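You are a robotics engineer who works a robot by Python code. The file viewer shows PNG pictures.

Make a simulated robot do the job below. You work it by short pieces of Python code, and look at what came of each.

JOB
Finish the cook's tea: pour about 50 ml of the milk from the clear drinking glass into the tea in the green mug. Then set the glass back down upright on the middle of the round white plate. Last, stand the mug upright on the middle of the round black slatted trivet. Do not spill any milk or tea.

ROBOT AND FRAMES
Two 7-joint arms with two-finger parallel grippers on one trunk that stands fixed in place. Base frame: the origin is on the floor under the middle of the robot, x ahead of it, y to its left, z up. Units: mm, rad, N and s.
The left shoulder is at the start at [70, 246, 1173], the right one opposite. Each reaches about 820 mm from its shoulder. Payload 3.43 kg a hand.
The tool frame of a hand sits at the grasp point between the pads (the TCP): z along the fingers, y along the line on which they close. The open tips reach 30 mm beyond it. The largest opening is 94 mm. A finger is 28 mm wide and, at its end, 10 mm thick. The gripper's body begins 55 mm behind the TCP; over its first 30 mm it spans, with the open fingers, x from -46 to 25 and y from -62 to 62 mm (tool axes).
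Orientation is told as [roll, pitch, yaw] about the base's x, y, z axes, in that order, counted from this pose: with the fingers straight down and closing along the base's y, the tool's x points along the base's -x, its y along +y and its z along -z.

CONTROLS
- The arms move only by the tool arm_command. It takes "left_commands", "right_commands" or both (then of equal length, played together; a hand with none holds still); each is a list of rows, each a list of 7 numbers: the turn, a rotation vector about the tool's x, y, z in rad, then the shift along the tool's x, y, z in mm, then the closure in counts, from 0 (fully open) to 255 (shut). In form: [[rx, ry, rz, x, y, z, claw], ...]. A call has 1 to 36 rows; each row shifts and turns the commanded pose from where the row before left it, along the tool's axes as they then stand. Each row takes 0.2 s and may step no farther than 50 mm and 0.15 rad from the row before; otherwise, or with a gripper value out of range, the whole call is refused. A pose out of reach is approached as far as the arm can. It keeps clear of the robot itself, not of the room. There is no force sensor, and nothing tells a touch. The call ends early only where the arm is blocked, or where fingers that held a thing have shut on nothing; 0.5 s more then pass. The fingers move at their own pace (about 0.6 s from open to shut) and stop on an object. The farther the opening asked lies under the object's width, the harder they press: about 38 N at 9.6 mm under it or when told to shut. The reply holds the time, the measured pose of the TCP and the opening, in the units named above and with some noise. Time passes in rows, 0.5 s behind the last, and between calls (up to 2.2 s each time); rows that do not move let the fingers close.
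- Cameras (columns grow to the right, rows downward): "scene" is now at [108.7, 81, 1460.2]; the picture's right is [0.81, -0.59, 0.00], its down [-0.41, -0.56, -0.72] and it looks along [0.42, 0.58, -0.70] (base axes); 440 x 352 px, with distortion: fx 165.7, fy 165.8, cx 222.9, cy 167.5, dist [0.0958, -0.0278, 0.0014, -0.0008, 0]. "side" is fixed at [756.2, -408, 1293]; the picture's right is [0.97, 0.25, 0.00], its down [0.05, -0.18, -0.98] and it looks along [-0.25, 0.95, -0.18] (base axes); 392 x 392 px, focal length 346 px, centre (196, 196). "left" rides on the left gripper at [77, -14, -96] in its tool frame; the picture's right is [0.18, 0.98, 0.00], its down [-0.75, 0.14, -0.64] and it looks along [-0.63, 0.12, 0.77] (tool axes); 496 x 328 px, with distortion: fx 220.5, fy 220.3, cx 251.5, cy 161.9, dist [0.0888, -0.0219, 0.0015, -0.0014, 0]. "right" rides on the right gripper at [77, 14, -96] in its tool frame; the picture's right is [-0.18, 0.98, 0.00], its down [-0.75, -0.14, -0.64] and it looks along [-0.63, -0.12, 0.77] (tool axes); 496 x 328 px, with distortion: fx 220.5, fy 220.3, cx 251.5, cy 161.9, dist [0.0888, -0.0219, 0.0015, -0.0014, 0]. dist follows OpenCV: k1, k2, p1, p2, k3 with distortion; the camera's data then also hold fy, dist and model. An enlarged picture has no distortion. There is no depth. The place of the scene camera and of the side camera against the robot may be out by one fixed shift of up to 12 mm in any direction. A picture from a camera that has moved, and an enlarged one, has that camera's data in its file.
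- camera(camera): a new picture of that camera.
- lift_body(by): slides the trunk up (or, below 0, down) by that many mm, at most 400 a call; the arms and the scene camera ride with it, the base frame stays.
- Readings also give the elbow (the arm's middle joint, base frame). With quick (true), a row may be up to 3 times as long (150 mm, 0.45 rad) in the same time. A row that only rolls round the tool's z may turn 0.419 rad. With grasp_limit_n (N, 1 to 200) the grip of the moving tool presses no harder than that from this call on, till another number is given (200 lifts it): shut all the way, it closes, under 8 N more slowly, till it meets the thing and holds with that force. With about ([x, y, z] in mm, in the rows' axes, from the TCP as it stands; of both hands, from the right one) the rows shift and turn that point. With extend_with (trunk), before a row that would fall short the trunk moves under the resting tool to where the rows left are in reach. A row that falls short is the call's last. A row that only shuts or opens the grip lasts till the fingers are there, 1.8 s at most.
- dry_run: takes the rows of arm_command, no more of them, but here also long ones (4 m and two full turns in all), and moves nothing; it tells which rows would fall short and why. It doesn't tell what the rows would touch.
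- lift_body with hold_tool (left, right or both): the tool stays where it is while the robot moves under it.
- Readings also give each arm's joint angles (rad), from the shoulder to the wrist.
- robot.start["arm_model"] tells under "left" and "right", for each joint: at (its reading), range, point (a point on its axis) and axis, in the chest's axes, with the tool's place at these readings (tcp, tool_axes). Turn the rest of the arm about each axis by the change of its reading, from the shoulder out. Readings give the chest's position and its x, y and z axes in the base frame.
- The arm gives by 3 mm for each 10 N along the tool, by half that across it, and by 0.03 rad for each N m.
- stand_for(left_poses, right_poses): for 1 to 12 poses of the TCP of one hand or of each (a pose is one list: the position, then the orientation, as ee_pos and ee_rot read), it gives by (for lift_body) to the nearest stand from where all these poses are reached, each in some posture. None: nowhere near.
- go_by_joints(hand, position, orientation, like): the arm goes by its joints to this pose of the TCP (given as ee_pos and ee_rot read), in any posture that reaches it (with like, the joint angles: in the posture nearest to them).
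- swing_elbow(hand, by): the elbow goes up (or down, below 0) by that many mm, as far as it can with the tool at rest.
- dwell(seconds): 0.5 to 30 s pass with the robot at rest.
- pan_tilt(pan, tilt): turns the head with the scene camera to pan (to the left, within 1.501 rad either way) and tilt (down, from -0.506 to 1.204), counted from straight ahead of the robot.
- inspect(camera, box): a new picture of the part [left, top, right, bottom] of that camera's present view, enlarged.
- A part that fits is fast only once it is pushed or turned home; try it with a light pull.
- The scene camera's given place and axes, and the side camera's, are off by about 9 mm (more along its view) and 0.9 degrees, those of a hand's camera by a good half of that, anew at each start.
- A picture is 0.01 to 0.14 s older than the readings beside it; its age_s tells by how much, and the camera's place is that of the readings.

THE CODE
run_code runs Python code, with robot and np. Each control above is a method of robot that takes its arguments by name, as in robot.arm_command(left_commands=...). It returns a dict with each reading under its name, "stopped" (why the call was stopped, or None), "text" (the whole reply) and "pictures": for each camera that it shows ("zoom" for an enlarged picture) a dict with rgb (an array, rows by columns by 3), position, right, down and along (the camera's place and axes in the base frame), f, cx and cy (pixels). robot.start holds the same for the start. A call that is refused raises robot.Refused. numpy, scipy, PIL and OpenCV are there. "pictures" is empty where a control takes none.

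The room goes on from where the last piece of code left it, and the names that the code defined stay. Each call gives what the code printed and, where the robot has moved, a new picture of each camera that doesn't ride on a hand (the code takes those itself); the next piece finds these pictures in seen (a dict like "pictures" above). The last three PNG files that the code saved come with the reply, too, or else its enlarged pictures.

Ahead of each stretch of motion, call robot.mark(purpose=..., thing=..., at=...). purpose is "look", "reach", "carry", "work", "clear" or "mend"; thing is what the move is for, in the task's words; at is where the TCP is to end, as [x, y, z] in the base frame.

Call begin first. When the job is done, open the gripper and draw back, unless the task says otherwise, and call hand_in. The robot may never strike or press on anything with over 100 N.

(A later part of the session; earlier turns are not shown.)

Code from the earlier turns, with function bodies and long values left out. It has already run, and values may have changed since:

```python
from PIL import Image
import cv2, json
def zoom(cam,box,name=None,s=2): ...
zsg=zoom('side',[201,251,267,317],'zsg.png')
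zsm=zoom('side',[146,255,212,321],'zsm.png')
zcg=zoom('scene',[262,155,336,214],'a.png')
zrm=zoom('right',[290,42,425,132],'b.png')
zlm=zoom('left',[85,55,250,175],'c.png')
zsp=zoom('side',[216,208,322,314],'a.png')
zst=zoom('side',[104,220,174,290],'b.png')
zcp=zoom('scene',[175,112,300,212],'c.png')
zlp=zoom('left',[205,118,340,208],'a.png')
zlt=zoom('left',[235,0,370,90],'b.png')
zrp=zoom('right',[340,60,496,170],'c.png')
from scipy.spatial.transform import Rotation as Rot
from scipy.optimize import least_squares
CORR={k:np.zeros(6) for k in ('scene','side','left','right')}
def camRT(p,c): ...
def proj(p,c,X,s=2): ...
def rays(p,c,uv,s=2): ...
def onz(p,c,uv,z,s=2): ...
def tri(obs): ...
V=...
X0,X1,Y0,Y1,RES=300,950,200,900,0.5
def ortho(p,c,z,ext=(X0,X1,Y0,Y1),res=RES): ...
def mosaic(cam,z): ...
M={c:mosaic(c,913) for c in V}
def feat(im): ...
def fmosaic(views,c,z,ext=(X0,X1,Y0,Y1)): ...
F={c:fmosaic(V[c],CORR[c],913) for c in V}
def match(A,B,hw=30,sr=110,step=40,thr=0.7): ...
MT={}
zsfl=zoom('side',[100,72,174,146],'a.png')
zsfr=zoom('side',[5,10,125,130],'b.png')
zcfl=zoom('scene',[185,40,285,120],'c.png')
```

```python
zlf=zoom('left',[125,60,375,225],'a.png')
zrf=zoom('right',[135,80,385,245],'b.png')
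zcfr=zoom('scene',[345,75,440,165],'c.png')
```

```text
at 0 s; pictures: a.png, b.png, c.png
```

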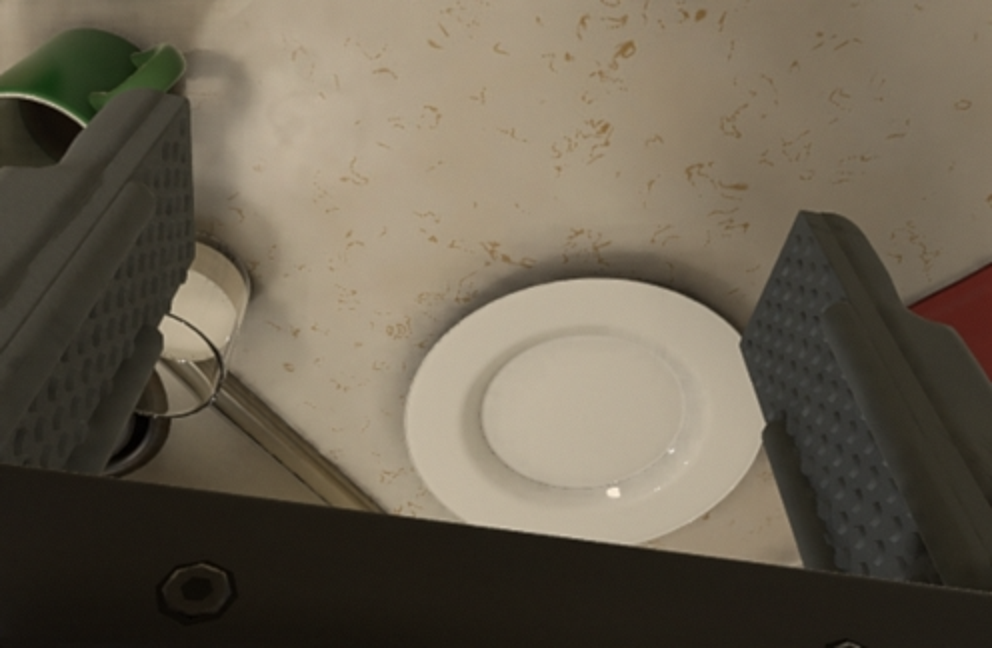

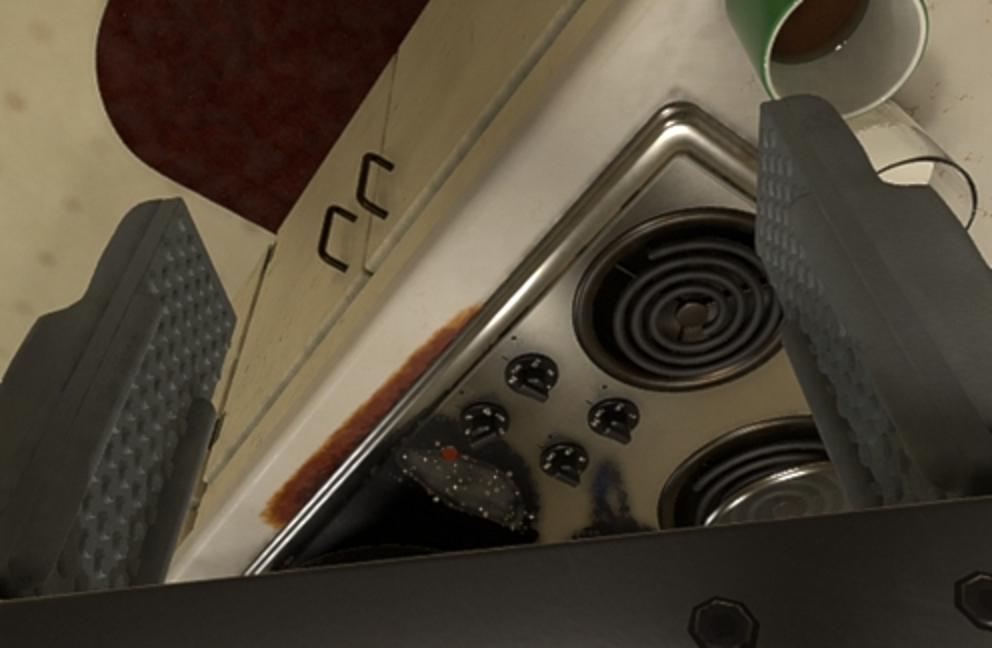

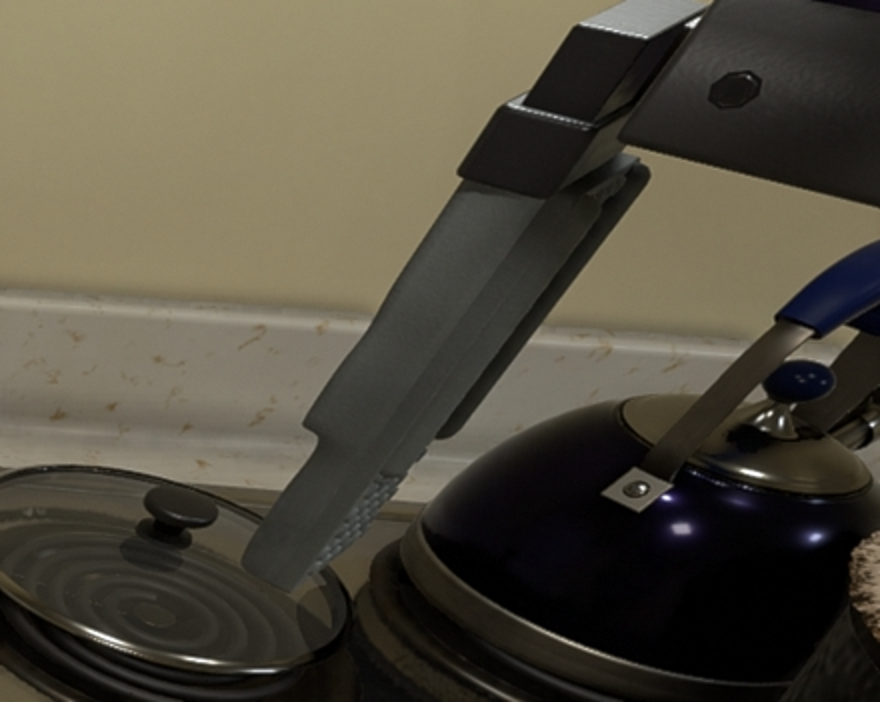

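```python
R0=np.diag([-1.,1,-1])
def Rof(rpy): return Rot.from_euler('xyz',rpy).as_matrix()@R0
def rpyof(R): return Rot.from_matrix(R@R0).as_euler('xyz')
S=robot.start
POSE0={'left':(np.array([386.9,441.4,1292.8]),Rof([0,-0.001,-0.001])),'right':(np.array([414.7,82.7,1329.4]),Rof([0.001,0.0005,-0.001]))}
# fingertip inner corners: (picture, cam, hand, sx, sy, uv)
FO=[(zlf,'left','left',1,-1,(188,97)),(zlf,'left','left',-1,-1,(196,255)),(zlf,'left','left',1,1,(801,211)),(zlf,'left','left',-1,1,(740,345)),
    (zrf,'right','right',1,-1,(182,198)),(zrf,'right','right',-1,-1,(237,320)),(zrf,'right','right',1,1,(760,103)),(zrf,'right','right',-1,1,(756,248)),
    (zsfl,'side','left',1,1,(507,731)),(zsfl,'side','left',-1,1,(603,732)),(zsfl,'side','left',-1,-1,(455,742)),
    (zsfr,'side','right',1,1,(502,752)),(zsfr,'side','right',-1,1,(594,752)),(zsfr,'side','right',-1,-1,(363,744)),
    (zcfl,'scene','left',1,1,(283,533)),(zcfl,'scene','left',-1,1,(352,516)),(zcfl,'scene','left',1,-1,(471,645)),(zcfr,'scene','right',1,1,(289,592))]
LED=[(zsfl,'side','left',(356,218)),(zsfr,'side','right',(240,181)),(zcfl,'scene','left',(528,155))]
Z6=np.zeros(6); BASE={'scene':zcp,'side':zsp,'left':zlp,'right':zrp}
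PM={}
for c,m in MT.items():
    A=np.c_[X0+m[:,0]*RES,Y0+m[:,1]*RES,np.full(len(m),913)]; B=np.c_[X0+m[:,2]*RES,Y0+m[:,3]*RES,np.full(len(m),913)]
    PM[c]=(proj(zcp,Z6,A),proj(BASE[c],Z6,B))
CIR={'mug':[(zsm,'side',[(165,160),(610,152),(390,62),(250,87),(550,89),(200,114)]),
            (zcg,'scene',[(287,372),(573,430),(380,292),(470,311),(540,362),(320,310)]),
            (zrm,'right',[(605,310),(580,393),(520,453),(460,484),(297,385),(590,255)]),
            (zlm,'left',[(174,225),(190,275),(190,180)])],
     'glass':[(zsg,'side',[(175,182),(613,192),(380,100),(400,266),(250,116),(540,129),(250,241),(540,251)]),
              (zcg,'scene',[(398,145),(656,195),(490,84),(575,251),(600,116),(450,213)]),
              (zlm,'left',[(556,540),(475,602),(525,484),(530,586)]),(zrm,'right',[(600,553),(660,572),(694,625),(540,568)])],
     'plate':[(zsp,'side',[(70,348),(736,392),(330,252),(470,486),(600,291),(650,460),(150,277),(300,472)]),
              (zcp,'scene',[(457,225),(796,255),(600,141),(650,338),(500,162),(520,305),(750,184),(750,319)]),
              (zlp,'left',[(172,360),(520,97),(300,158),(700,137),(230,499),(740,510)]),
              (zrp,'right',[(474,485),(660,612),(600,259),(800,127),(900,546)])],
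     'well':[(zsp,'side',[(588,415),(375,333),(206,380),(500,350),(260,345)]),
             (zlp,'left',[(311,345),(686,325),(490,479),(510,199)]),
             (zrp,'right',[(586,425),(680,500),(981,260),(890,197)]),(zcp,'scene',[(717,258),(605,194),(527,240),(635,308)])],
     'trivet':[(zst,'side',[(59,385),(725,345),(430,248),(200,279),(620,266)]),
               (zcp,'scene',[(65,515),(364,495),(225,391),(120,423),(320,420)]),
               (zlt,'left',[(480,357),(300,307),(170,165),(700,276),(850,105),(128,20)])],
     'mugbase':[(zsm,'side',[(385,741),(280,725),(500,718)])],
     'gbase':[(zsg,'side',[(370,739),(250,711),(198,660),(560,690),(300,731)])]}
names=['mug','glass','plate','well','trivet']
init={'mug':[541,241,1007,40],'glass':[653,276,1004,40],'plate':[714,558,935,120],'well':[714,558,920,70],'trivet':[330,510,935,88]}
cams=['scene','side','left','right']
def unpack(x):
    C={c:x[6*i:6*i+6] for i,c in enumerate(cams)}; zc=x[24]; fw,fy,fz=x[25:28]; led=x[28:31]
    G={n:x[31+4*i:35+4*i] for i,n in enumerate(names)}; return C,zc,fw,fy,fz,led,G
TH=np.linspace(0,2*np.pi,721)
def circ(g,th=TH): return np.c_[g[0]+g[3]*np.cos(th),g[1]+g[3]*np.sin(th),np.full(len(th),g[2])]
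def cres(p,c,uv,g):
    uv=np.array(uv,float)
    f=lambda uv: np.linalg.norm(onz(p,c,uv,g[2])[:,:2]-g[:2],axis=1)-g[3]
    d=f(uv); gr=np.hypot(f(uv+[1,0])-d,f(uv+[0,1])-d); return d/gr
def res0(x,verbose=False):
    C,zc,fw,fy,fz,led,G=unpack(x); r=[]
    for c in cams:
        sp,sr=(8,0.010) if c in('scene','side') else (3.5,0.006)
        r+=[C[c][:3]/sp,C[c][3:]/sr]
    r.append(np.array([(fw-13.5)/1,(fy-47.5)/1,(fz-30)/1]))
    for p,c,h,sx,sy,uv in FO:
        X=POSE0[h][0]+POSE0[h][1]@[sx*fw,sy*fy,fz]; e=(proj(p,C[c],X)[0]-uv)*((X-p['position'])@p['along'])/(2*p['f'])
        if verbose: print(c,h,sx,sy,e)
        r.append(e/(0.3 if c==h else 0.7))
    for p,c,h,uv in LED:
        X=POSE0[h][0]+POSE0[h][1]@led; e=(proj(p,C[c],X)[0]-uv)*((X-p['position'])@p['along'])/(2*p['f']); r.append(e/0.7)
    for c,(a,b) in PM.items():
        e=(onz(zcp,C['scene'],a,zc)-onz(BASE[c],C[c],b,zc))[:,:2]
        if verbose: print('plane',c,e.std(0))
        r.append(e.ravel()/0.6)
    for n in names:
        for p,c,uv in CIR[n]:
            e=cres(p,C[c],uv,G[n]); r.append(e/2.5)
            if verbose: print(n,c,e)
    return np.concatenate(r)
x0=np.r_[np.zeros(24),913,13.5,47,30,8,-60,-100,np.concatenate([init[n] for n in names])]
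sol=least_squares(res0,x0,x_scale='jac',loss='soft_l1'); res0(sol.x,True)
C,zc,fw,fy,fz,led,G=unpack(sol.x); sd=np.sqrt(np.diag(np.linalg.inv(sol.jac.T@sol.jac)))
print(C,zc,fw,fy,fz,led); print(G); print(unpack(sd))
CORR={k:v.copy() for k,v in C.items()}
```

```text
left left 1 -1 [0.175 0.144]
left left -1 -1 [-0.14   0.227]
left left 1 1 [ 0.028 -0.311]
left left -1 1 [ 0.008 -0.164]
right right 1 -1 [-0.09   0.026]
right right -1 -1 [-0.004  0.075]
right right 1 1 [0.07  0.048]
right right -1 1 [-0.013 -0.46 ]
side left 1 1 [-0.03  -0.016]
side left -1 1 [ 0.422 -0.143]
side left -1 -1 [0.126 0.017]
side right 1 1 [0.008 0.017]
side right -1 1 [-0.213 -0.127]
side right -1 -1 [0.339 0.059]
scene left 1 1 [0.273 0.338]
scene left -1 1 [-0.051 -0.422]
scene left 1 -1 [ 0.182 -0.427]
scene right 1 1 [0.052 0.347]
plane side [0.35  0.341]
plane left [0.214 0.213]
plane right [0.293 0.24 ]
mug side [ 0.359  0.261  3.905  0.092  0.811 -3.971]
mug scene [ 1.099 -0.238  2.001  0.639 -1.745  0.698]
mug right [-0.521 -0.41  -2.677 -1.207  1.283 -0.349]
mug left [ 1.736  0.945 -2.188]
glass side [-1.196  0.87   0.526 -1.467 -0.85  -0.641 -0.549 -0.556]
glass scene [2.054 0.53  0.818 0.232 2.623 0.029]
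glass left [ 1.171 -1.064  1.317 -3.09 ]
glass right [ 4.538 -1.263 -3.422  1.554]
plate side [ 0.546 -0.672  0.218  1.633 -0.563 -2.122 -0.387  2.979]
plate scene [-1.064 -0.386 -0.027  0.007 -0.339  0.26   1.127  0.392]
plate left [-0.714  0.314  0.611 -0.1    0.463  0.363]
plate right [ 0.036 -0.164 -0.926 -1.031  2.896]
well side [ 0.488 -0.899  1.017  1.532 -1.211]
well left [ 1.014  0.666 -0.493 -1.202]
well right [-1.044 -0.718 -0.141  1.122]
well scene [ 0.083  0.264 -3.204  0.052]
trivet side [ 0.332  1.445 -0.195  0.744  0.96 ]
trivet scene [-1.09   0.11  -0.481 -1.688 -2.04 ]
trivet left [-0.896 -1.443  3.319  0.753  0.034 -1.165]
{'scene': array([-5.84 , -3.118,  9.603,  0.018, -0.004, -0.004]), 'side': array([-5.503,  5.28 , -1.652, -0.001, -0.005,  0.   ]), 'left': array([ 2.616,  5.549,  3.23 ,  0.001, -0.002, -0.005]), 'right': array([ 0.894, -2.492, -3.309,  0.004, -0.004, -0.003])} 910.3924818239966 13.622342494366842 47.83593913877701 29.93059874031104 [  6.853 -48.633 -88.981]
{'mug': array([ 537.093,  248.593, 1004.847,   39.656]), 'glass': array([ 648.466,  292.235, 1002.089,   39.687]), 'plate': array([711.372, 563.373, 934.054, 126.737]), 'well': array([711.614, 563.503, 916.587,  73.211]), 'trivet': array([322.992, 519.611, 927.678,  89.548])}
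({'scene': array([0.547, 0.867, 0.843, 0.001, 0.001, 0.001]), 'side': array([1.024, 1.03 , 1.235, 0.   , 0.001, 0.   ]), 'left': array([0.309, 0.676, 0.826, 0.001, 0.002, 0.001]), 'right': array([0.239, 0.661, 0.916, 0.001, 0.001, 0.001])}, np.float64(1.148585342413284), np.float64(0.1323683696522799), np.float64(0.15983234233355026), np.float64(0.9663755453345763), array([0.551, 0.742, 1.072]), {'mug': array([0.497, 0.442, 1.136, 0.213]), 'glass': array([0.637, 0.639, 1.116, 0.226]), 'plate': array([0.818, 1.08 , 1.235, 0.411]), 'well': array([0.874, 1.097, 1.328, 0.372]), 'trivet': array([0.512, 0.679, 1.257, 0.344])})
at 0 s; pictures: none, as the robot has not moved
```

```python
g=G['glass']; m=G['mug']
def fitc(p,cam,uv,xy,r=None,z0=940):
    f=(lambda x:cres(p,CORR[cam],uv,np.r_[xy,x[0],x[1]])) if r is None else (lambda x:cres(p,CORR[cam],uv,np.r_[xy,x[0],r]))
    s=least_squares(f,[z0,37] if r is None else [z0]); return s.x,s.fun
print('gbase',fitc(zsg,'side',[(370,739),(250,711),(198,660),(560,690),(300,731),(192,630),(580,645)],g[:2]))
print('milk top front',fitc(zsg,'side',[(390,522),(300,511),(250,493),(210,468),(480,516),(540,497),(570,477)],g[:2]))
print('milk bottom front',fitc(zsg,'side',[(380,680),(300,670),(250,650),(210,620),(480,671),(540,648),(570,622)],g[:2]))
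for r in (35,36,37): print(r,fitc(zsg,'side',[(390,522),(300,511),(480,516)],g[:2],r),fitc(zsg,'side',[(380,680),(300,670),(480,671)],g[:2],r),fitc(zsg,'side',[(390,353)],g[:2],r))
print('milk scene far',fitc(zcg,'scene',[(470,199),(510,208),(550,231),(440,196)],g[:2]),[fitc(zcg,'scene',[(470,199),(510,208),(550,231),(440,196)],g[:2],r)[0] for r in (35,36,37)])
print('mugbase',fitc(zsm,'side',[(385,741),(280,725),(500,720),(220,692),(560,686)],m[:2],z0=912))
print('tea',fitc(zrm,'right',[(498,240),(478,310),(440,352),(400,374),(350,382),(320,378)],m[:2]))
print('handle tip',tri([(zcg,'scene',(141,440)),(zrm,'right',(640,78))]))
print('handle root',tri([(zsm,'side',(310,152)),(zrm,'right',(543,239))]))
def crop(p,box,s=6):
    return Image.fromarray(p['rgb']).crop(box).resize(((box[2]-box[0])*s,(box[3]-box[1])*s),Image.BICUBIC)
crop(zsg,(75,40,320,150),5).save('a.png'); crop(zsg,(75,165,320,380),5).save('b.png'); crop(zcg,(170,35,340,185),6).save('c.png')
```

```text
gbase (array([911.094,  35.815]), array([-1.261,  2.165, -2.573, -2.64 ,  3.079, -2.211,  4.576]))
milk top front (array([953.041,  36.303]), array([-0.71 ,  1.244,  0.818,  1.106, -0.75 , -1.017, -0.605]))
milk bottom front (array([922.471,  35.378]), array([-0.515,  2.546,  1.647,  0.491, -2.226, -2.07 ,  0.316]))
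35 (array([952.358]), array([-0.9  ,  1.408, -0.468])) (array([922.263]), array([-0.53 ,  2.635, -2.073])) (array([952.755]), array([0.]))
36 (array([952.895]), array([-0.688,  1.343, -0.624])) (array([922.849]), array([-0.294,  2.596, -2.277])) (array([952.306]), array([-0.]))
37 (array([953.428]), array([-0.489,  1.283, -0.769])) (array([923.432]), array([-0.074,  2.558, -2.467])) (array([951.857]), array([-0.]))
milk scene far (array([954.249,  33.852]), array([-1.517,  0.648,  0.891, -0.079])) [array([953.207]), array([952.305]), array([951.408])]
mugbase (array([909.75 ,  35.249]), array([ 0.746,  0.4  , -1.114,  1.135, -1.184]))
tea (array([942.876,  33.579]), array([-0.463,  0.174,  0.37 , -0.085, -0.791,  0.844]))
handle tip (array([486.376, 303.948, 965.678]), [1.2, 1.2])
handle root (array([513.963, 274.324, 991.706]), [0.6, 0.6])
at 0 s; pictures: a.png, b.png, c.png
```

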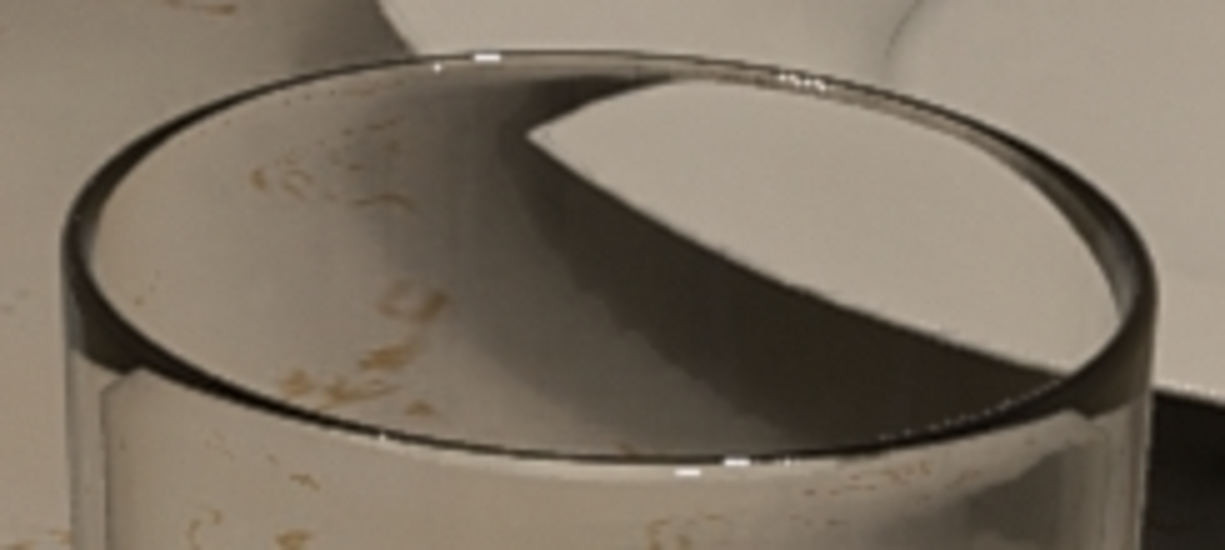

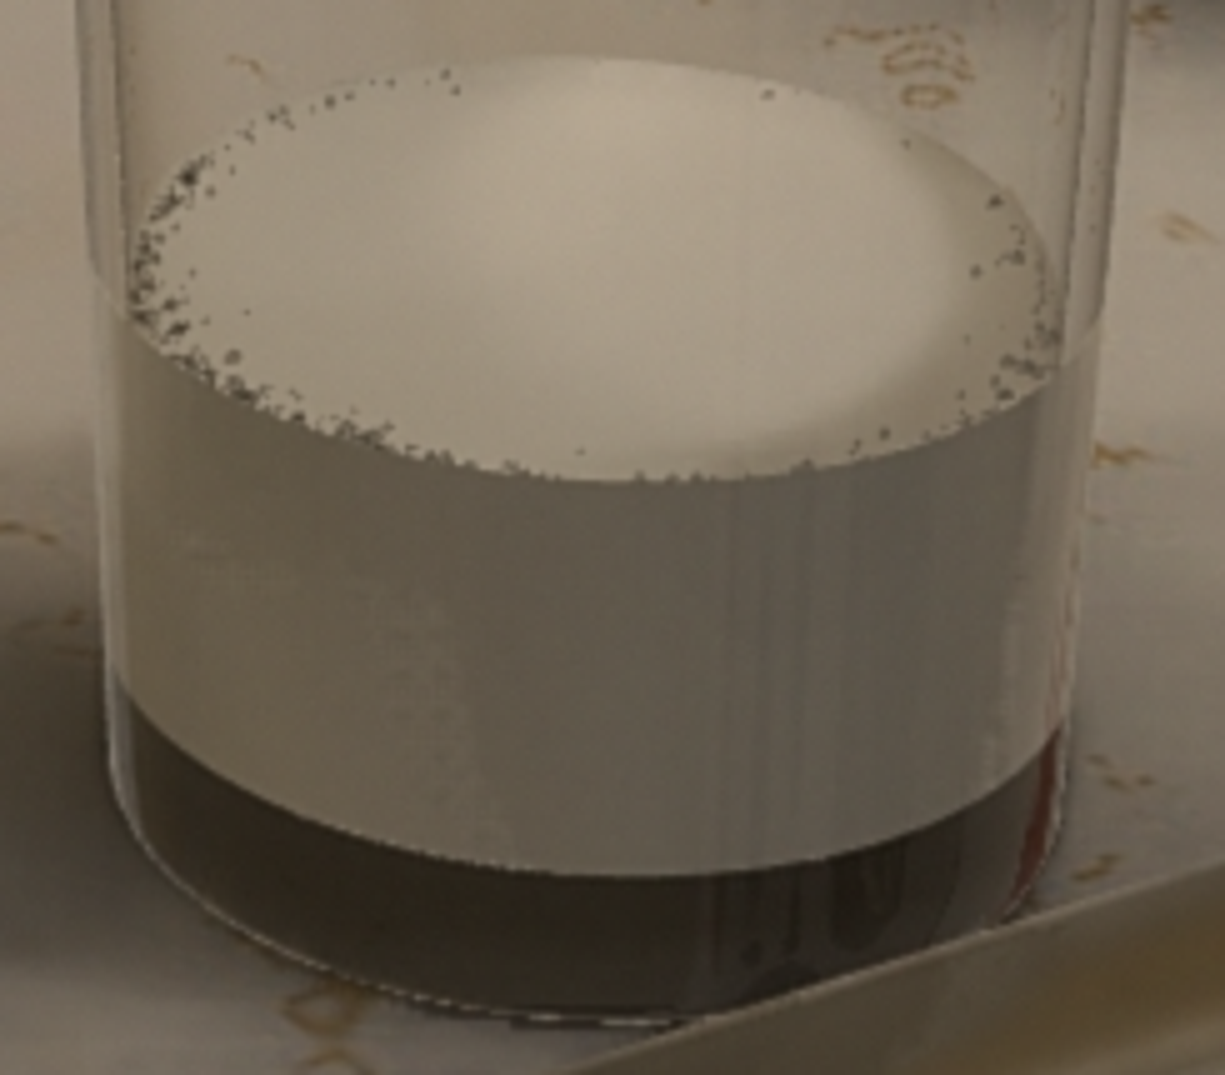

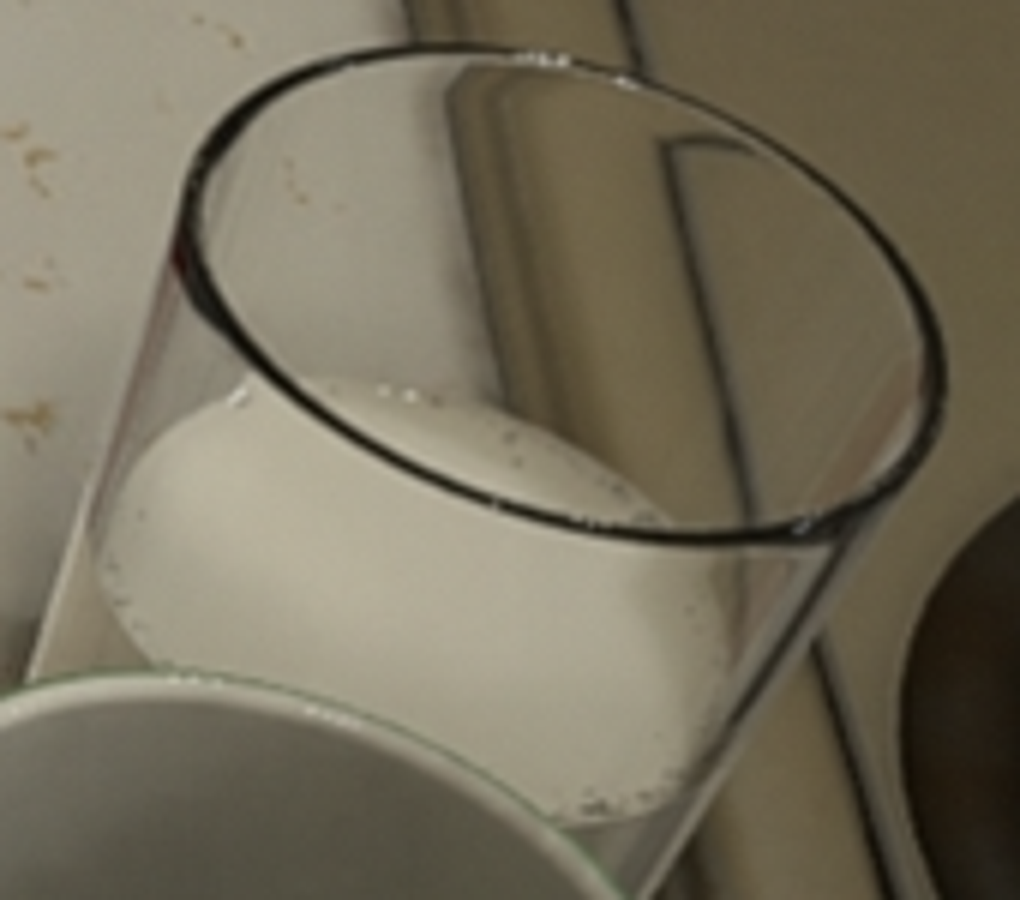

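```python
zsf=zoom('side',[0,50,300,350],'a.png',3)
zcf=zoom('scene',[0,60,300,352],'b.png',3)
zlfr=zoom('left',[300,0,496,230],'c.png',2)
```

```text
at 0 s; pictures: a.png, b.png, c.png
```

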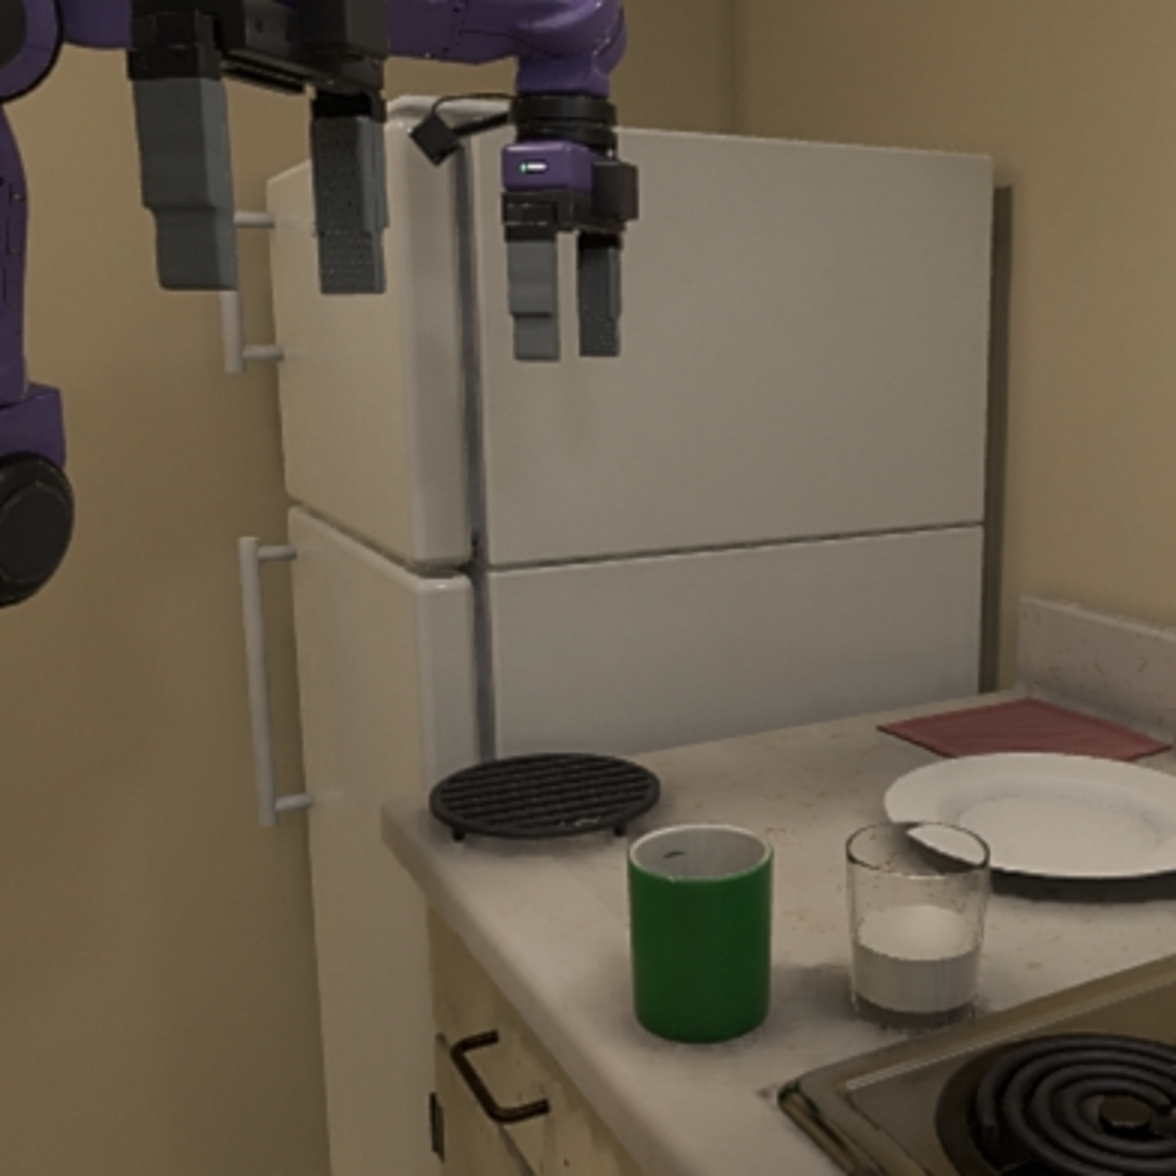

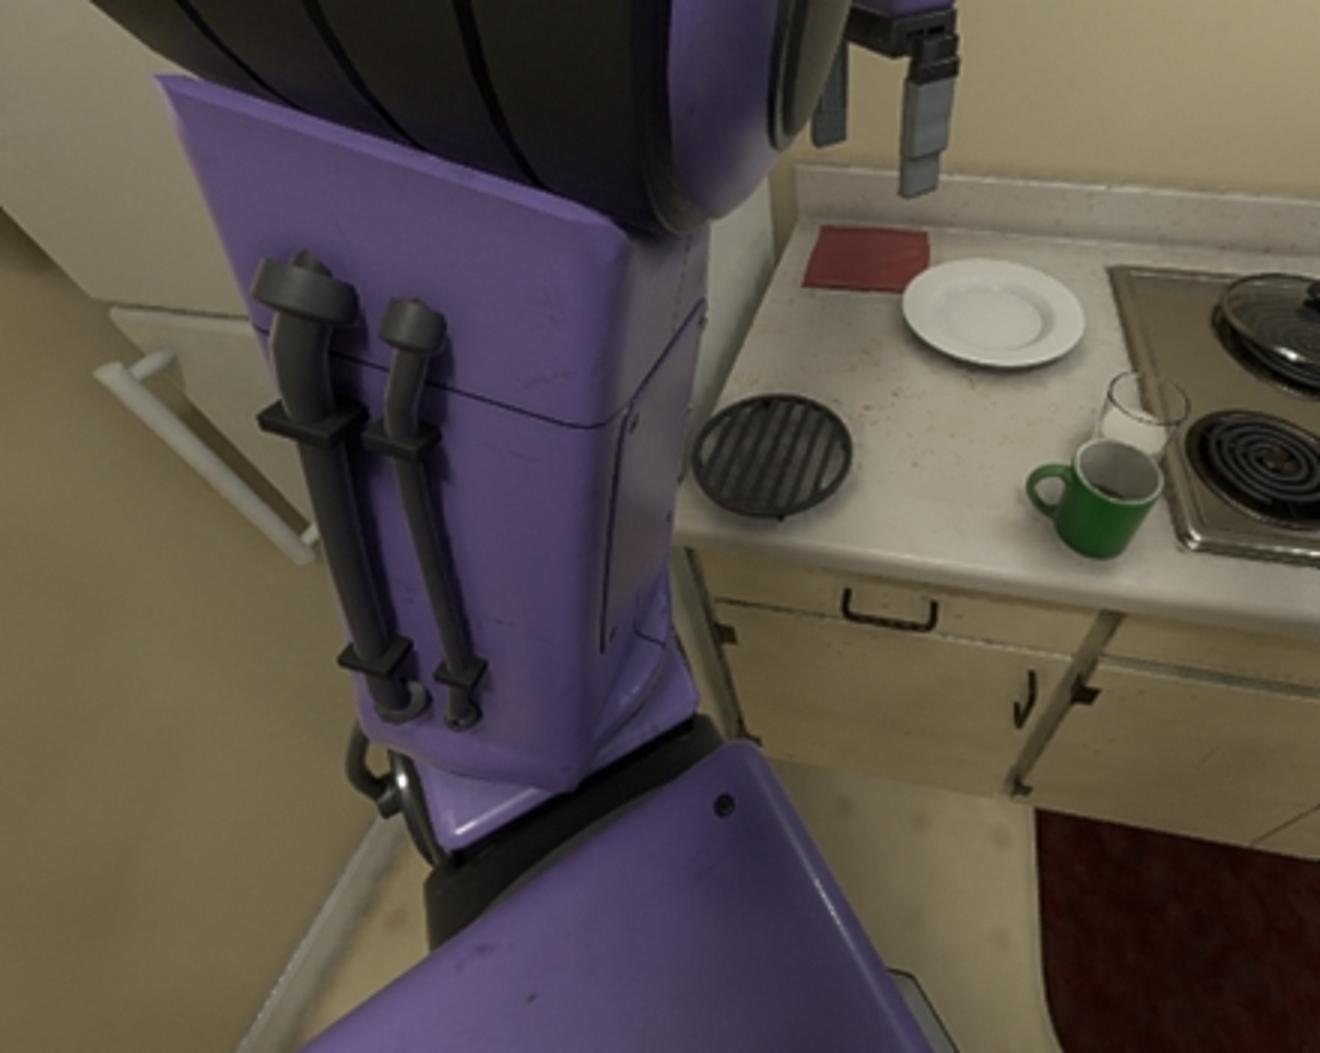

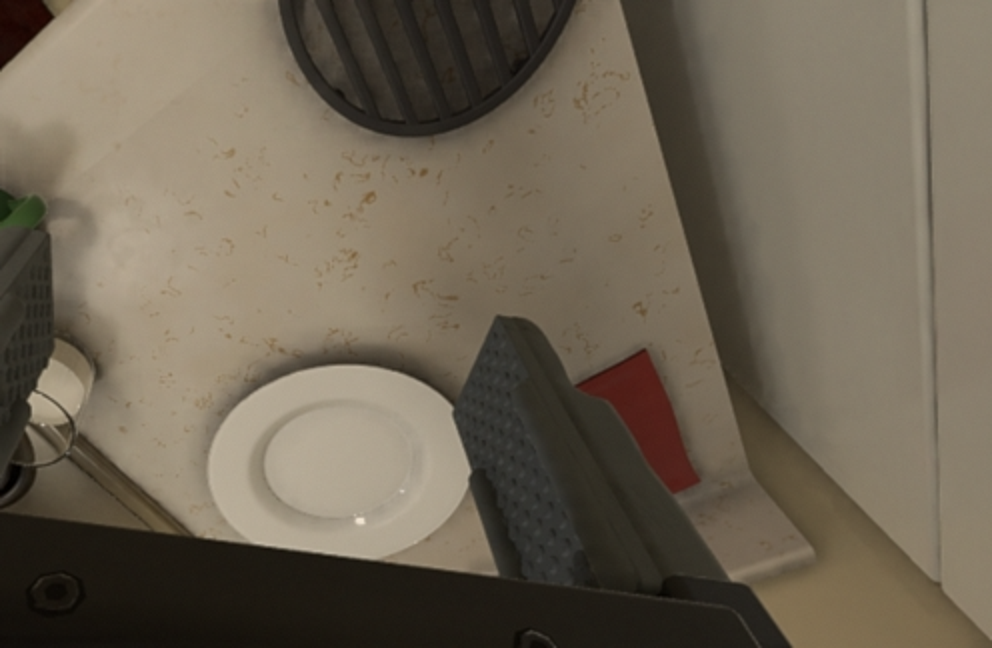

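```python
X,e=tri([(zsf,'side',(983*2/3,523*2/3)),(zlfr,'left',(940,582))]); print('seam back',X,e)
print(onz(zsf,CORR['side'],[(490,567),(420,574),(290,503)],X[2],3), onz(zlfr,CORR['left'],[(925,5)],X[2]))
print('counter left edge',onz(zlfr,CORR['left'],[(622,0),(748,465)],zc))
print('counter front',onz(zcf,CORR['scene'],[(690,520),(1000,570),(1300,612)],zc,3))
print('stove',onz(zcf,CORR['scene'],[(1180,548),(1108,268),(1310,565)],zc,3))
AM=S['arm_model']['left']; Q0=np.array(AM['at']); RNG=np.array(AM['range']); PT=np.array(AM['point']); AX=np.array(AM['axis']); AX/=np.linalg.norm(AX,axis=1)[:,None]
TC=np.array(AM['tcp']); TA=np.array(AM['tool_axes']).T
CH=np.array([0,0,1172.5])
def rod(a,t):
    K=np.array([[0,-a[2],a[1]],[a[2],0,-a[0]],[-a[1],a[0],0]]); return np.eye(3)+np.sin(t)*K+(1-np.cos(t))*K@K
def fk(q,jac=False):
    R=np.eye(3);t=np.zeros(3);P=[];A=[]
    for i in range(7):
        P.append(R@PT[i]+t+CH);A.append(R@AX[i])
        Ri=rod(AX[i],q[i]-Q0[i]); t=t+R@(PT[i]-Ri@PT[i]); R=R@Ri
    p=R@TC+t+CH; P=np.array(P);A=np.array(A)
    if jac: return p,R@TA,P,np.vstack([np.cross(A,p-P).T/300,A.T])
    return p,R@TA,P
def Rtool(yaw,pitch,up=True):
    y,a=np.radians([yaw,pitch]); z=np.array([np.cos(a)*np.cos(y),np.cos(a)*np.sin(y),-np.sin(a)])
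    x=np.array([np.sin(a)*np.cos(y),np.sin(a)*np.sin(y),np.cos(a)])*(1 if up else -1)
    return np.stack([x,np.cross(z,x),z],1)
def ik(p,R,q,n=60):
    q=np.array(q,float)
    for _ in range(n):
        pp,RR,P,J=fk(q,True); e=np.r_[(p-pp)/300,Rot.from_matrix(R@RR.T).as_rotvec()]
        if np.abs(e).max()<1e-4: break
        dq=J.T@np.linalg.solve(J@J.T+1e-3*np.eye(6),e)
        bad=((q+dq<RNG[:,0])|(q+dq>RNG[:,1]))
        if bad.any():
            J=J*(~bad); dq=J.T@np.linalg.solve(J@J.T+1e-3*np.eye(6),e)
        q=np.clip(q+dq*min(1,0.4/(np.abs(dq).max()+1e-9)),RNG[:,0],RNG[:,1])
    return q,np.abs(e).max(),P
rs=np.random.RandomState(0)
for up,pitch in ((True,22),(False,45)):
    Rg=Rtool(-60,pitch,up); pg=np.array([648.5,292.2,948]); L=[]
    for k in range(60):
        q,e,P=ik(pg,Rg,rs.uniform(RNG[:,0],RNG[:,1]))
        if e<1e-3: L.append((P[3][2],q,P[3],P[5]))
    print(up)
    for l in sorted(L,key=lambda l:-l[0])[:22]: print(l[1],l[2].round(),l[3].round())
```

```text
seam back [ 606.287  998.321 1078.036] [1.9, 1.9]
[[ 220.755  641.935 1078.036]
 [ 178.512  596.889 1078.036]
 [-196.095  965.949 1078.036]] [[ 295.201  687.992 1078.036]]
counter left edge [[315.963 642.697 910.392]
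 [638.55  962.273 910.392]]
counter front [[208.375 497.348 910.392]
 [427.43  268.737 910.392]
 [620.16   77.317 910.392]]
stove [[591.842 181.453 910.392]
 [965.326 550.912 910.392]
 [677.788  96.285 910.392]]
True
[ 1.935  0.641  0.252  1.188 -2.509  1.14  -2.545] [ 301.  413. 1230.] [ 560.  445. 1019.]
[ 1.93   0.656  0.276  1.187  1.22  -1.127  1.223] [ 299.  416. 1228.] [ 560.  445. 1019.]
[ 1.918  0.687  0.328  1.188 -2.585  1.1   -2.5  ] [ 296.  422. 1224.] [ 560.  445. 1019.]
[ 1.845  0.802  0.548  1.188  0.878 -1.011  1.315] [ 281.  443. 1206.] [ 560.  445. 1019.]
[ 1.771  0.869  0.715  1.187  0.689 -0.968  1.386] [ 272.  455. 1191.] [ 560.  445. 1019.]
[ 1.716  0.906  0.826  1.188  0.573 -0.948  1.436] [ 267.  460. 1181.] [ 560.  445. 1019.]
[ 1.67   0.929  0.911  1.188  0.489 -0.938  1.475] [ 263.  464. 1174.] [ 560.  445. 1019.]
[ 1.585  0.962  1.061  1.188  0.35  -0.927  1.544] [ 257.  469. 1161.] [ 560.  445. 1019.]
[ 1.544  0.974  1.13   1.188  0.29  -0.925  1.575] [ 254.  470. 1155.] [ 560.  445. 1019.]
[ 1.44   0.995  1.298  1.187  2.803  0.927 -1.981] [ 249.  473. 1141.] [ 560.  445. 1019.]
[ 1.417  0.999  1.336  1.188  0.121 -0.928  1.667] [ 248.  474. 1138.] [ 560.  445. 1019.]
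[ 1.365  1.004  1.417  1.187  2.706  0.933 -1.933] [ 245.  475. 1131.] [ 560.  445. 1019.]
[ 1.325  1.007  1.48   1.187  2.656  0.938 -1.909] [ 244.  475. 1126.] [ 560.  445. 1019.]
[ 1.43  -0.25  -1.315  1.188 -2.793 -2.307  1.942] [ 354.  202. 1125.] [ 560.  445. 1019.]
[ 1.42  -0.253 -1.331  1.188 -2.771 -2.314  1.955] [ 353.  202. 1122.] [ 560.  445. 1019.]
[ 1.249  1.008  1.599  1.187  2.562  0.95  -1.865] [ 241.  475. 1117.] [ 560.  445. 1019.]
[ 1.381 -0.261 -1.392  1.188 -1.284  2.339 -2.873] [ 351.  200. 1113.] [ 560.  445. 1019.]
[ 1.216  1.007  1.652  1.188  2.521  0.956 -1.847] [ 239.  475. 1112.] [ 560.  445. 1019.]
[ 0.879  0.935  2.205  1.188 -0.496 -1.072  2.032] [ 228.  465. 1064.] [ 560.  445. 1019.]
[ 0.827  0.91   2.301  1.187  1.982  1.103 -1.668] [ 227.  461. 1055.] [ 560.  445. 1019.]
[ 0.828 -0.103 -2.298  1.187 -0.261  2.275 -2.322] [297. 238. 991.] [ 560.  445. 1019.]
[ 0.821 -0.097 -2.311  1.188 -1.744 -2.268  2.471] [296. 240. 990.] [ 560.  445. 1019.]
False
[ 2.098  0.369 -0.025  1.232  1.117 -1.021 -1.695] [ 318.  351. 1283.] [ 581.  408. 1082.]
[ 2.098  0.377 -0.015  1.232  1.1   -1.015 -1.69 ] [ 317.  353. 1282.] [ 581.  408. 1082.]
[ 2.038  0.089 -0.382  1.232  1.677 -1.289 -1.749] [ 339.  283. 1278.] [ 581.  408. 1082.]
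[ 2.074  0.566  0.24   1.232  0.678 -0.897 -1.543] [ 301.  395. 1267.] [ 581.  408. 1082.]
[ 1.876 -0.162 -0.775  1.232  2.218 -1.618 -1.638] [ 352.  220. 1239.] [ 581.  408. 1082.]
[ 1.875 -0.162 -0.775  1.232 -1.889  1.618  0.537] [ 352.  220. 1239.] [ 581.  409. 1082.]
[ 1.821  0.873  0.878  1.232 -0.156 -0.886 -1.091] [ 272.  453. 1205.] [ 581.  408. 1082.]
[ 1.753  0.904  0.999  1.233 -0.265 -0.91  -1.023] [ 268.  458. 1193.] [ 581.  408. 1082.]
[ 1.722  0.916  1.052  1.232 -0.308 -0.922 -0.996] [ 267.  460. 1188.] [ 581.  409. 1082.]
[ 1.721  0.916  1.054  1.232 -0.31  -0.923 -0.995] [ 267.  460. 1187.] [ 581.  409. 1082.]
[ 1.631  0.942  1.202  1.233 -0.422 -0.958 -0.926] [ 263.  464. 1174.] [ 581.  409. 1082.]
[ 1.629  0.942  1.206  1.233 -0.424 -0.959 -0.924] [ 263.  464. 1173.] [ 581.  409. 1082.]
[ 1.616  0.945  1.226  1.233 -0.438 -0.964 -0.916] [ 262.  464. 1171.] [ 581.  409. 1082.]
[1.615 0.945 1.227 1.232 2.19  0.965 1.714] [ 262.  464. 1171.] [ 581.  409. 1082.]
[1.583 0.951 1.278 1.232 2.148 0.978 1.727] [ 261.  465. 1166.] [ 581.  409. 1082.]
[ 1.497  0.963  1.415  1.233 -0.56  -1.016 -0.84 ] [ 259.  467. 1154.] [ 581.  409. 1082.]
[1.386 0.967 1.586 1.232 1.908 1.067 1.787] [ 256.  468. 1138.] [ 581.  409. 1082.]
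[ 1.349  0.966  1.643  1.233 -0.69  -1.085 -0.761] [ 255.  467. 1133.] [ 581.  409. 1082.]
[1.304 0.963 1.714 1.232 1.814 1.109 1.802] [ 254.  467. 1127.] [ 581.  409. 1082.]
[ 1.29   0.962  1.736  1.233 -0.738 -1.116 -0.732] [ 253.  467. 1125.] [ 581.  409. 1082.]
[ 1.279  0.961  1.753  1.233 -0.747 -1.122 -0.726] [ 253.  467. 1123.] [ 581.  409. 1082.]
[ 1.273  0.96   1.762  1.233 -0.752 -1.125 -0.724] [ 253.  467. 1122.] [ 581.  409. 1082.]
at 0 s; pictures: none, as the robot has not moved
```

```python
ZC=910.4; GXY=np.array([648.5,292.2]); MXY=np.array([537.1,248.6]); PXY=np.array([711.5,563.4]); TXY=np.array([323.,519.6])
GH=92.5; GF=11.9; RT,RB=37.4,34.9; MTOP=1006.5; MR=39.8
hs=np.linspace(GF,GH,2000); ri=RB+(RT-RB)*(hs-GF)/(GH-GF)
def vol_level(h): return np.trapezoid(np.pi*ri**2*(hs<h),hs)/1000
def vol_tilt(th,head=0):
    t=np.radians(th); u=RT-((GH-hs)*np.cos(t)+head)/np.sin(t)
    c=np.clip(u/ri,-1,1); return np.trapezoid(ri**2*(np.arccos(c)-c*np.sqrt(1-c*c)),hs)/1000
V0=vol_level(952.6-ZC); print('V0',V0)
for th in range(50,70): print(th,[round(V0-vol_tilt(th,h),1) for h in (0,1,2,3)])
def box(x,y,z,n=(5,4,14)):
    return np.array(np.meshgrid(np.linspace(*x,n[0]),np.linspace(*y,n[1]),np.linspace(*z,n[2]))).reshape(3,-1).T
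def handpts(w):
    L=[]
    for s in (-1,1):
        L+=[box((-14,14),(s*w/2,s*(w/2+10)),(0,30)),box((-15,15),(s*w/2,s*(w/2+15)),(-70,0))]
    L+=[box((-25,25),(-62,62),(-108,-55),(6,12,6)),box((-46,-25),(-62,62),(-100,-55),(3,12,5)),box((60,107),(-35,7),(-132,-85),(4,4,4)),box((-45,45),(-45,45),(-235,-108),(5,5,6))]
    return np.vstack(L)
aa=np.linspace(0,2*np.pi,73)[:-1]
GP=np.array([[(36.8+2.8*h/GH)*np.cos(a),(36.8+2.8*h/GH)*np.sin(a),h] for h in np.linspace(0,GH,48) for a in aa])
hd=np.array([-0.672,0.741])
def sd_mug(P):
    d=P[:,:2]-MXY; a=np.linalg.norm(d,axis=1)-MR; b=P[:,2]-MTOP
    s=np.hypot(np.maximum(a,0),np.maximum(b,0))+np.minimum(np.maximum(a,b),0)
    q=np.c_[np.abs(d@hd-57)-19,np.abs(d@[hd[1],-hd[0]])-8,P[:,2]-1000]
    return np.minimum(s,np.linalg.norm(np.maximum(q,0),axis=1))
PD=np.r_[(MXY-GXY)/np.linalg.norm(MXY-GXY),0]; PA=np.cross([0,0,1],PD)
def glass_pose(th,back,up):
    Rr=rod(PA,np.radians(th)); lip=np.r_[MXY,MTOP+up]-PD*back
    return lip-Rr@(PD*38.5+[0,0,GH]),Rr
YAW=np.degrees(np.arctan2(PA[1],PA[0])); print(YAW)
for pitch,gh in ((22,36),(18,32),(15,34),(20,30)):
    Rg=Rtool(YAW,pitch); pg=np.array([0,0,gh])-Rg[:,2]*10
    HP=handpts(76)@Rg.T+pg
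    print(pitch,gh,'low',HP[:,2].min().round(1),'open vs mug',sd_mug(handpts(94)@Rg.T+pg+np.r_[GXY,ZC]).min().round(1))
    for back in (20,16,12):
        o=[]
        for th in (45,50,55,60,64,68):
            for up in np.arange(8,70,1.):
                b,Rr=glass_pose(th,back,up); c1=sd_mug(GP@Rr.T+b).min(); c2=sd_mug(HP@Rr.T+b).min()
                if min(c1,c2)>5: break
            o.append((th,int(up),int(c1),int(c2)))
        print('  ',back,o)
```

```text
V0 119.09536733181957
50 [np.float64(-26.7), np.float64(-32.9), np.float64(-39.2), np.float64(-45.4)]
51 [np.float64(-20.8), np.float64(-27.0), np.float64(-33.3), np.float64(-39.5)]
52 [np.float64(-14.9), np.float64(-21.1), np.float64(-27.3), np.float64(-33.6)]
53 [np.float64(-9.1), np.float64(-15.3), np.float64(-21.5), np.float64(-27.7)]
54 [np.float64(-3.4), np.float64(-9.5), np.float64(-15.6), np.float64(-21.8)]
55 [np.float64(2.2), np.float64(-3.8), np.float64(-9.9), np.float64(-16.0)]
56 [np.float64(7.7), np.float64(1.8), np.float64(-4.2), np.float64(-10.3)]
57 [np.float64(13.1), np.float64(7.3), np.float64(1.4), np.float64(-4.7)]
58 [np.float64(18.5), np.float64(12.7), np.float64(6.8), np.float64(0.9)]
59 [np.float64(23.6), np.float64(18.0), np.float64(12.2), np.float64(6.3)]
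60 [np.float64(28.7), np.float64(23.2), np.float64(17.5), np.float64(11.7)]
61 [np.float64(33.7), np.float64(28.2), np.float64(22.6), np.float64(16.9)]
62 [np.float64(38.5), np.float64(33.2), np.float64(27.6), np.float64(22.0)]
63 [np.float64(43.3), np.float64(38.0), np.float64(32.6), np.float64(27.0)]
64 [np.float64(47.9), np.float64(42.7), np.float64(37.4), np.float64(31.9)]
65 [np.float64(52.3), np.float64(47.3), np.float64(42.1), np.float64(36.7)]
66 [np.float64(56.7), np.float64(51.8), np.float64(46.6), np.float64(41.4)]
67 [np.float64(61.0), np.float64(56.1), np.float64(51.1), np.float64(45.9)]
68 [np.float64(65.1), np.float64(60.3), np.float64(55.4), np.float64(50.4)]
69 [np.float64(69.1), np.float64(64.5), np.float64(59.7), np.float64(54.7)]
-68.62549931872792
22 36 low 15.5 open vs mug 17.9
   20 [(45, 47, 19, 5), (50, 42, 19, 5), (55, 38, 19, 5), (60, 18, 5, 5), (64, 16, 5, 7), (68, 14, 5, 8)]
   16 [(45, 51, 19, 5), (50, 45, 19, 5), (55, 40, 19, 5), (60, 37, 20, 5), (64, 33, 19, 5), (68, 16, 5, 5)]
   12 [(45, 53, 18, 5), (50, 48, 19, 5), (55, 43, 19, 5), (60, 37, 18, 5), (64, 35, 19, 5), (68, 33, 20, 5)]
18 32 low 8.3 open vs mug 18.0
   20 [(45, 46, 18, 5), (50, 42, 19, 5), (55, 21, 5, 6), (60, 18, 5, 9), (64, 16, 5, 11), (68, 14, 5, 13)]
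   16 [(45, 51, 19, 5), (50, 44, 18, 5), (55, 41, 20, 5), (60, 20, 5, 5), (64, 18, 5, 8), (68, 16, 5, 10)]
   12 [(45, 55, 19, 5), (50, 49, 20, 5), (55, 42, 18, 5), (60, 39, 20, 5), (64, 34, 18, 5), (68, 17, 5, 6)]
15 34 low 6.4 open vs mug 18.1
   20 [(45, 45, 18, 5), (50, 42, 19, 5), (55, 21, 5, 6), (60, 18, 5, 8), (64, 16, 5, 11), (68, 14, 5, 13)]
   16 [(45, 50, 19, 5), (50, 44, 18, 5), (55, 41, 20, 5), (60, 33, 16, 5), (64, 18, 5, 7), (68, 16, 5, 9)]
   12 [(45, 55, 19, 5), (50, 48, 19, 5), (55, 43, 19, 5), (60, 39, 20, 5), (64, 35, 19, 5), (68, 17, 5, 5)]
20 30 low 9.0 open vs mug 18.0
   20 [(45, 47, 19, 5), (50, 40, 18, 5), (55, 21, 5, 7), (60, 18, 5, 10), (64, 16, 5, 12), (68, 14, 5, 14)]
   16 [(45, 51, 19, 5), (50, 45, 19, 5), (55, 40, 19, 5), (60, 20, 5, 6), (64, 18, 5, 9), (68, 16, 5, 11)]
   12 [(45, 54, 19, 5), (50, 49, 20, 5), (55, 43, 19, 5), (60, 38, 19, 5), (64, 20, 5, 5), (68, 17, 5, 7)]
at 0 s; pictures: none, as the robot has not moved
```

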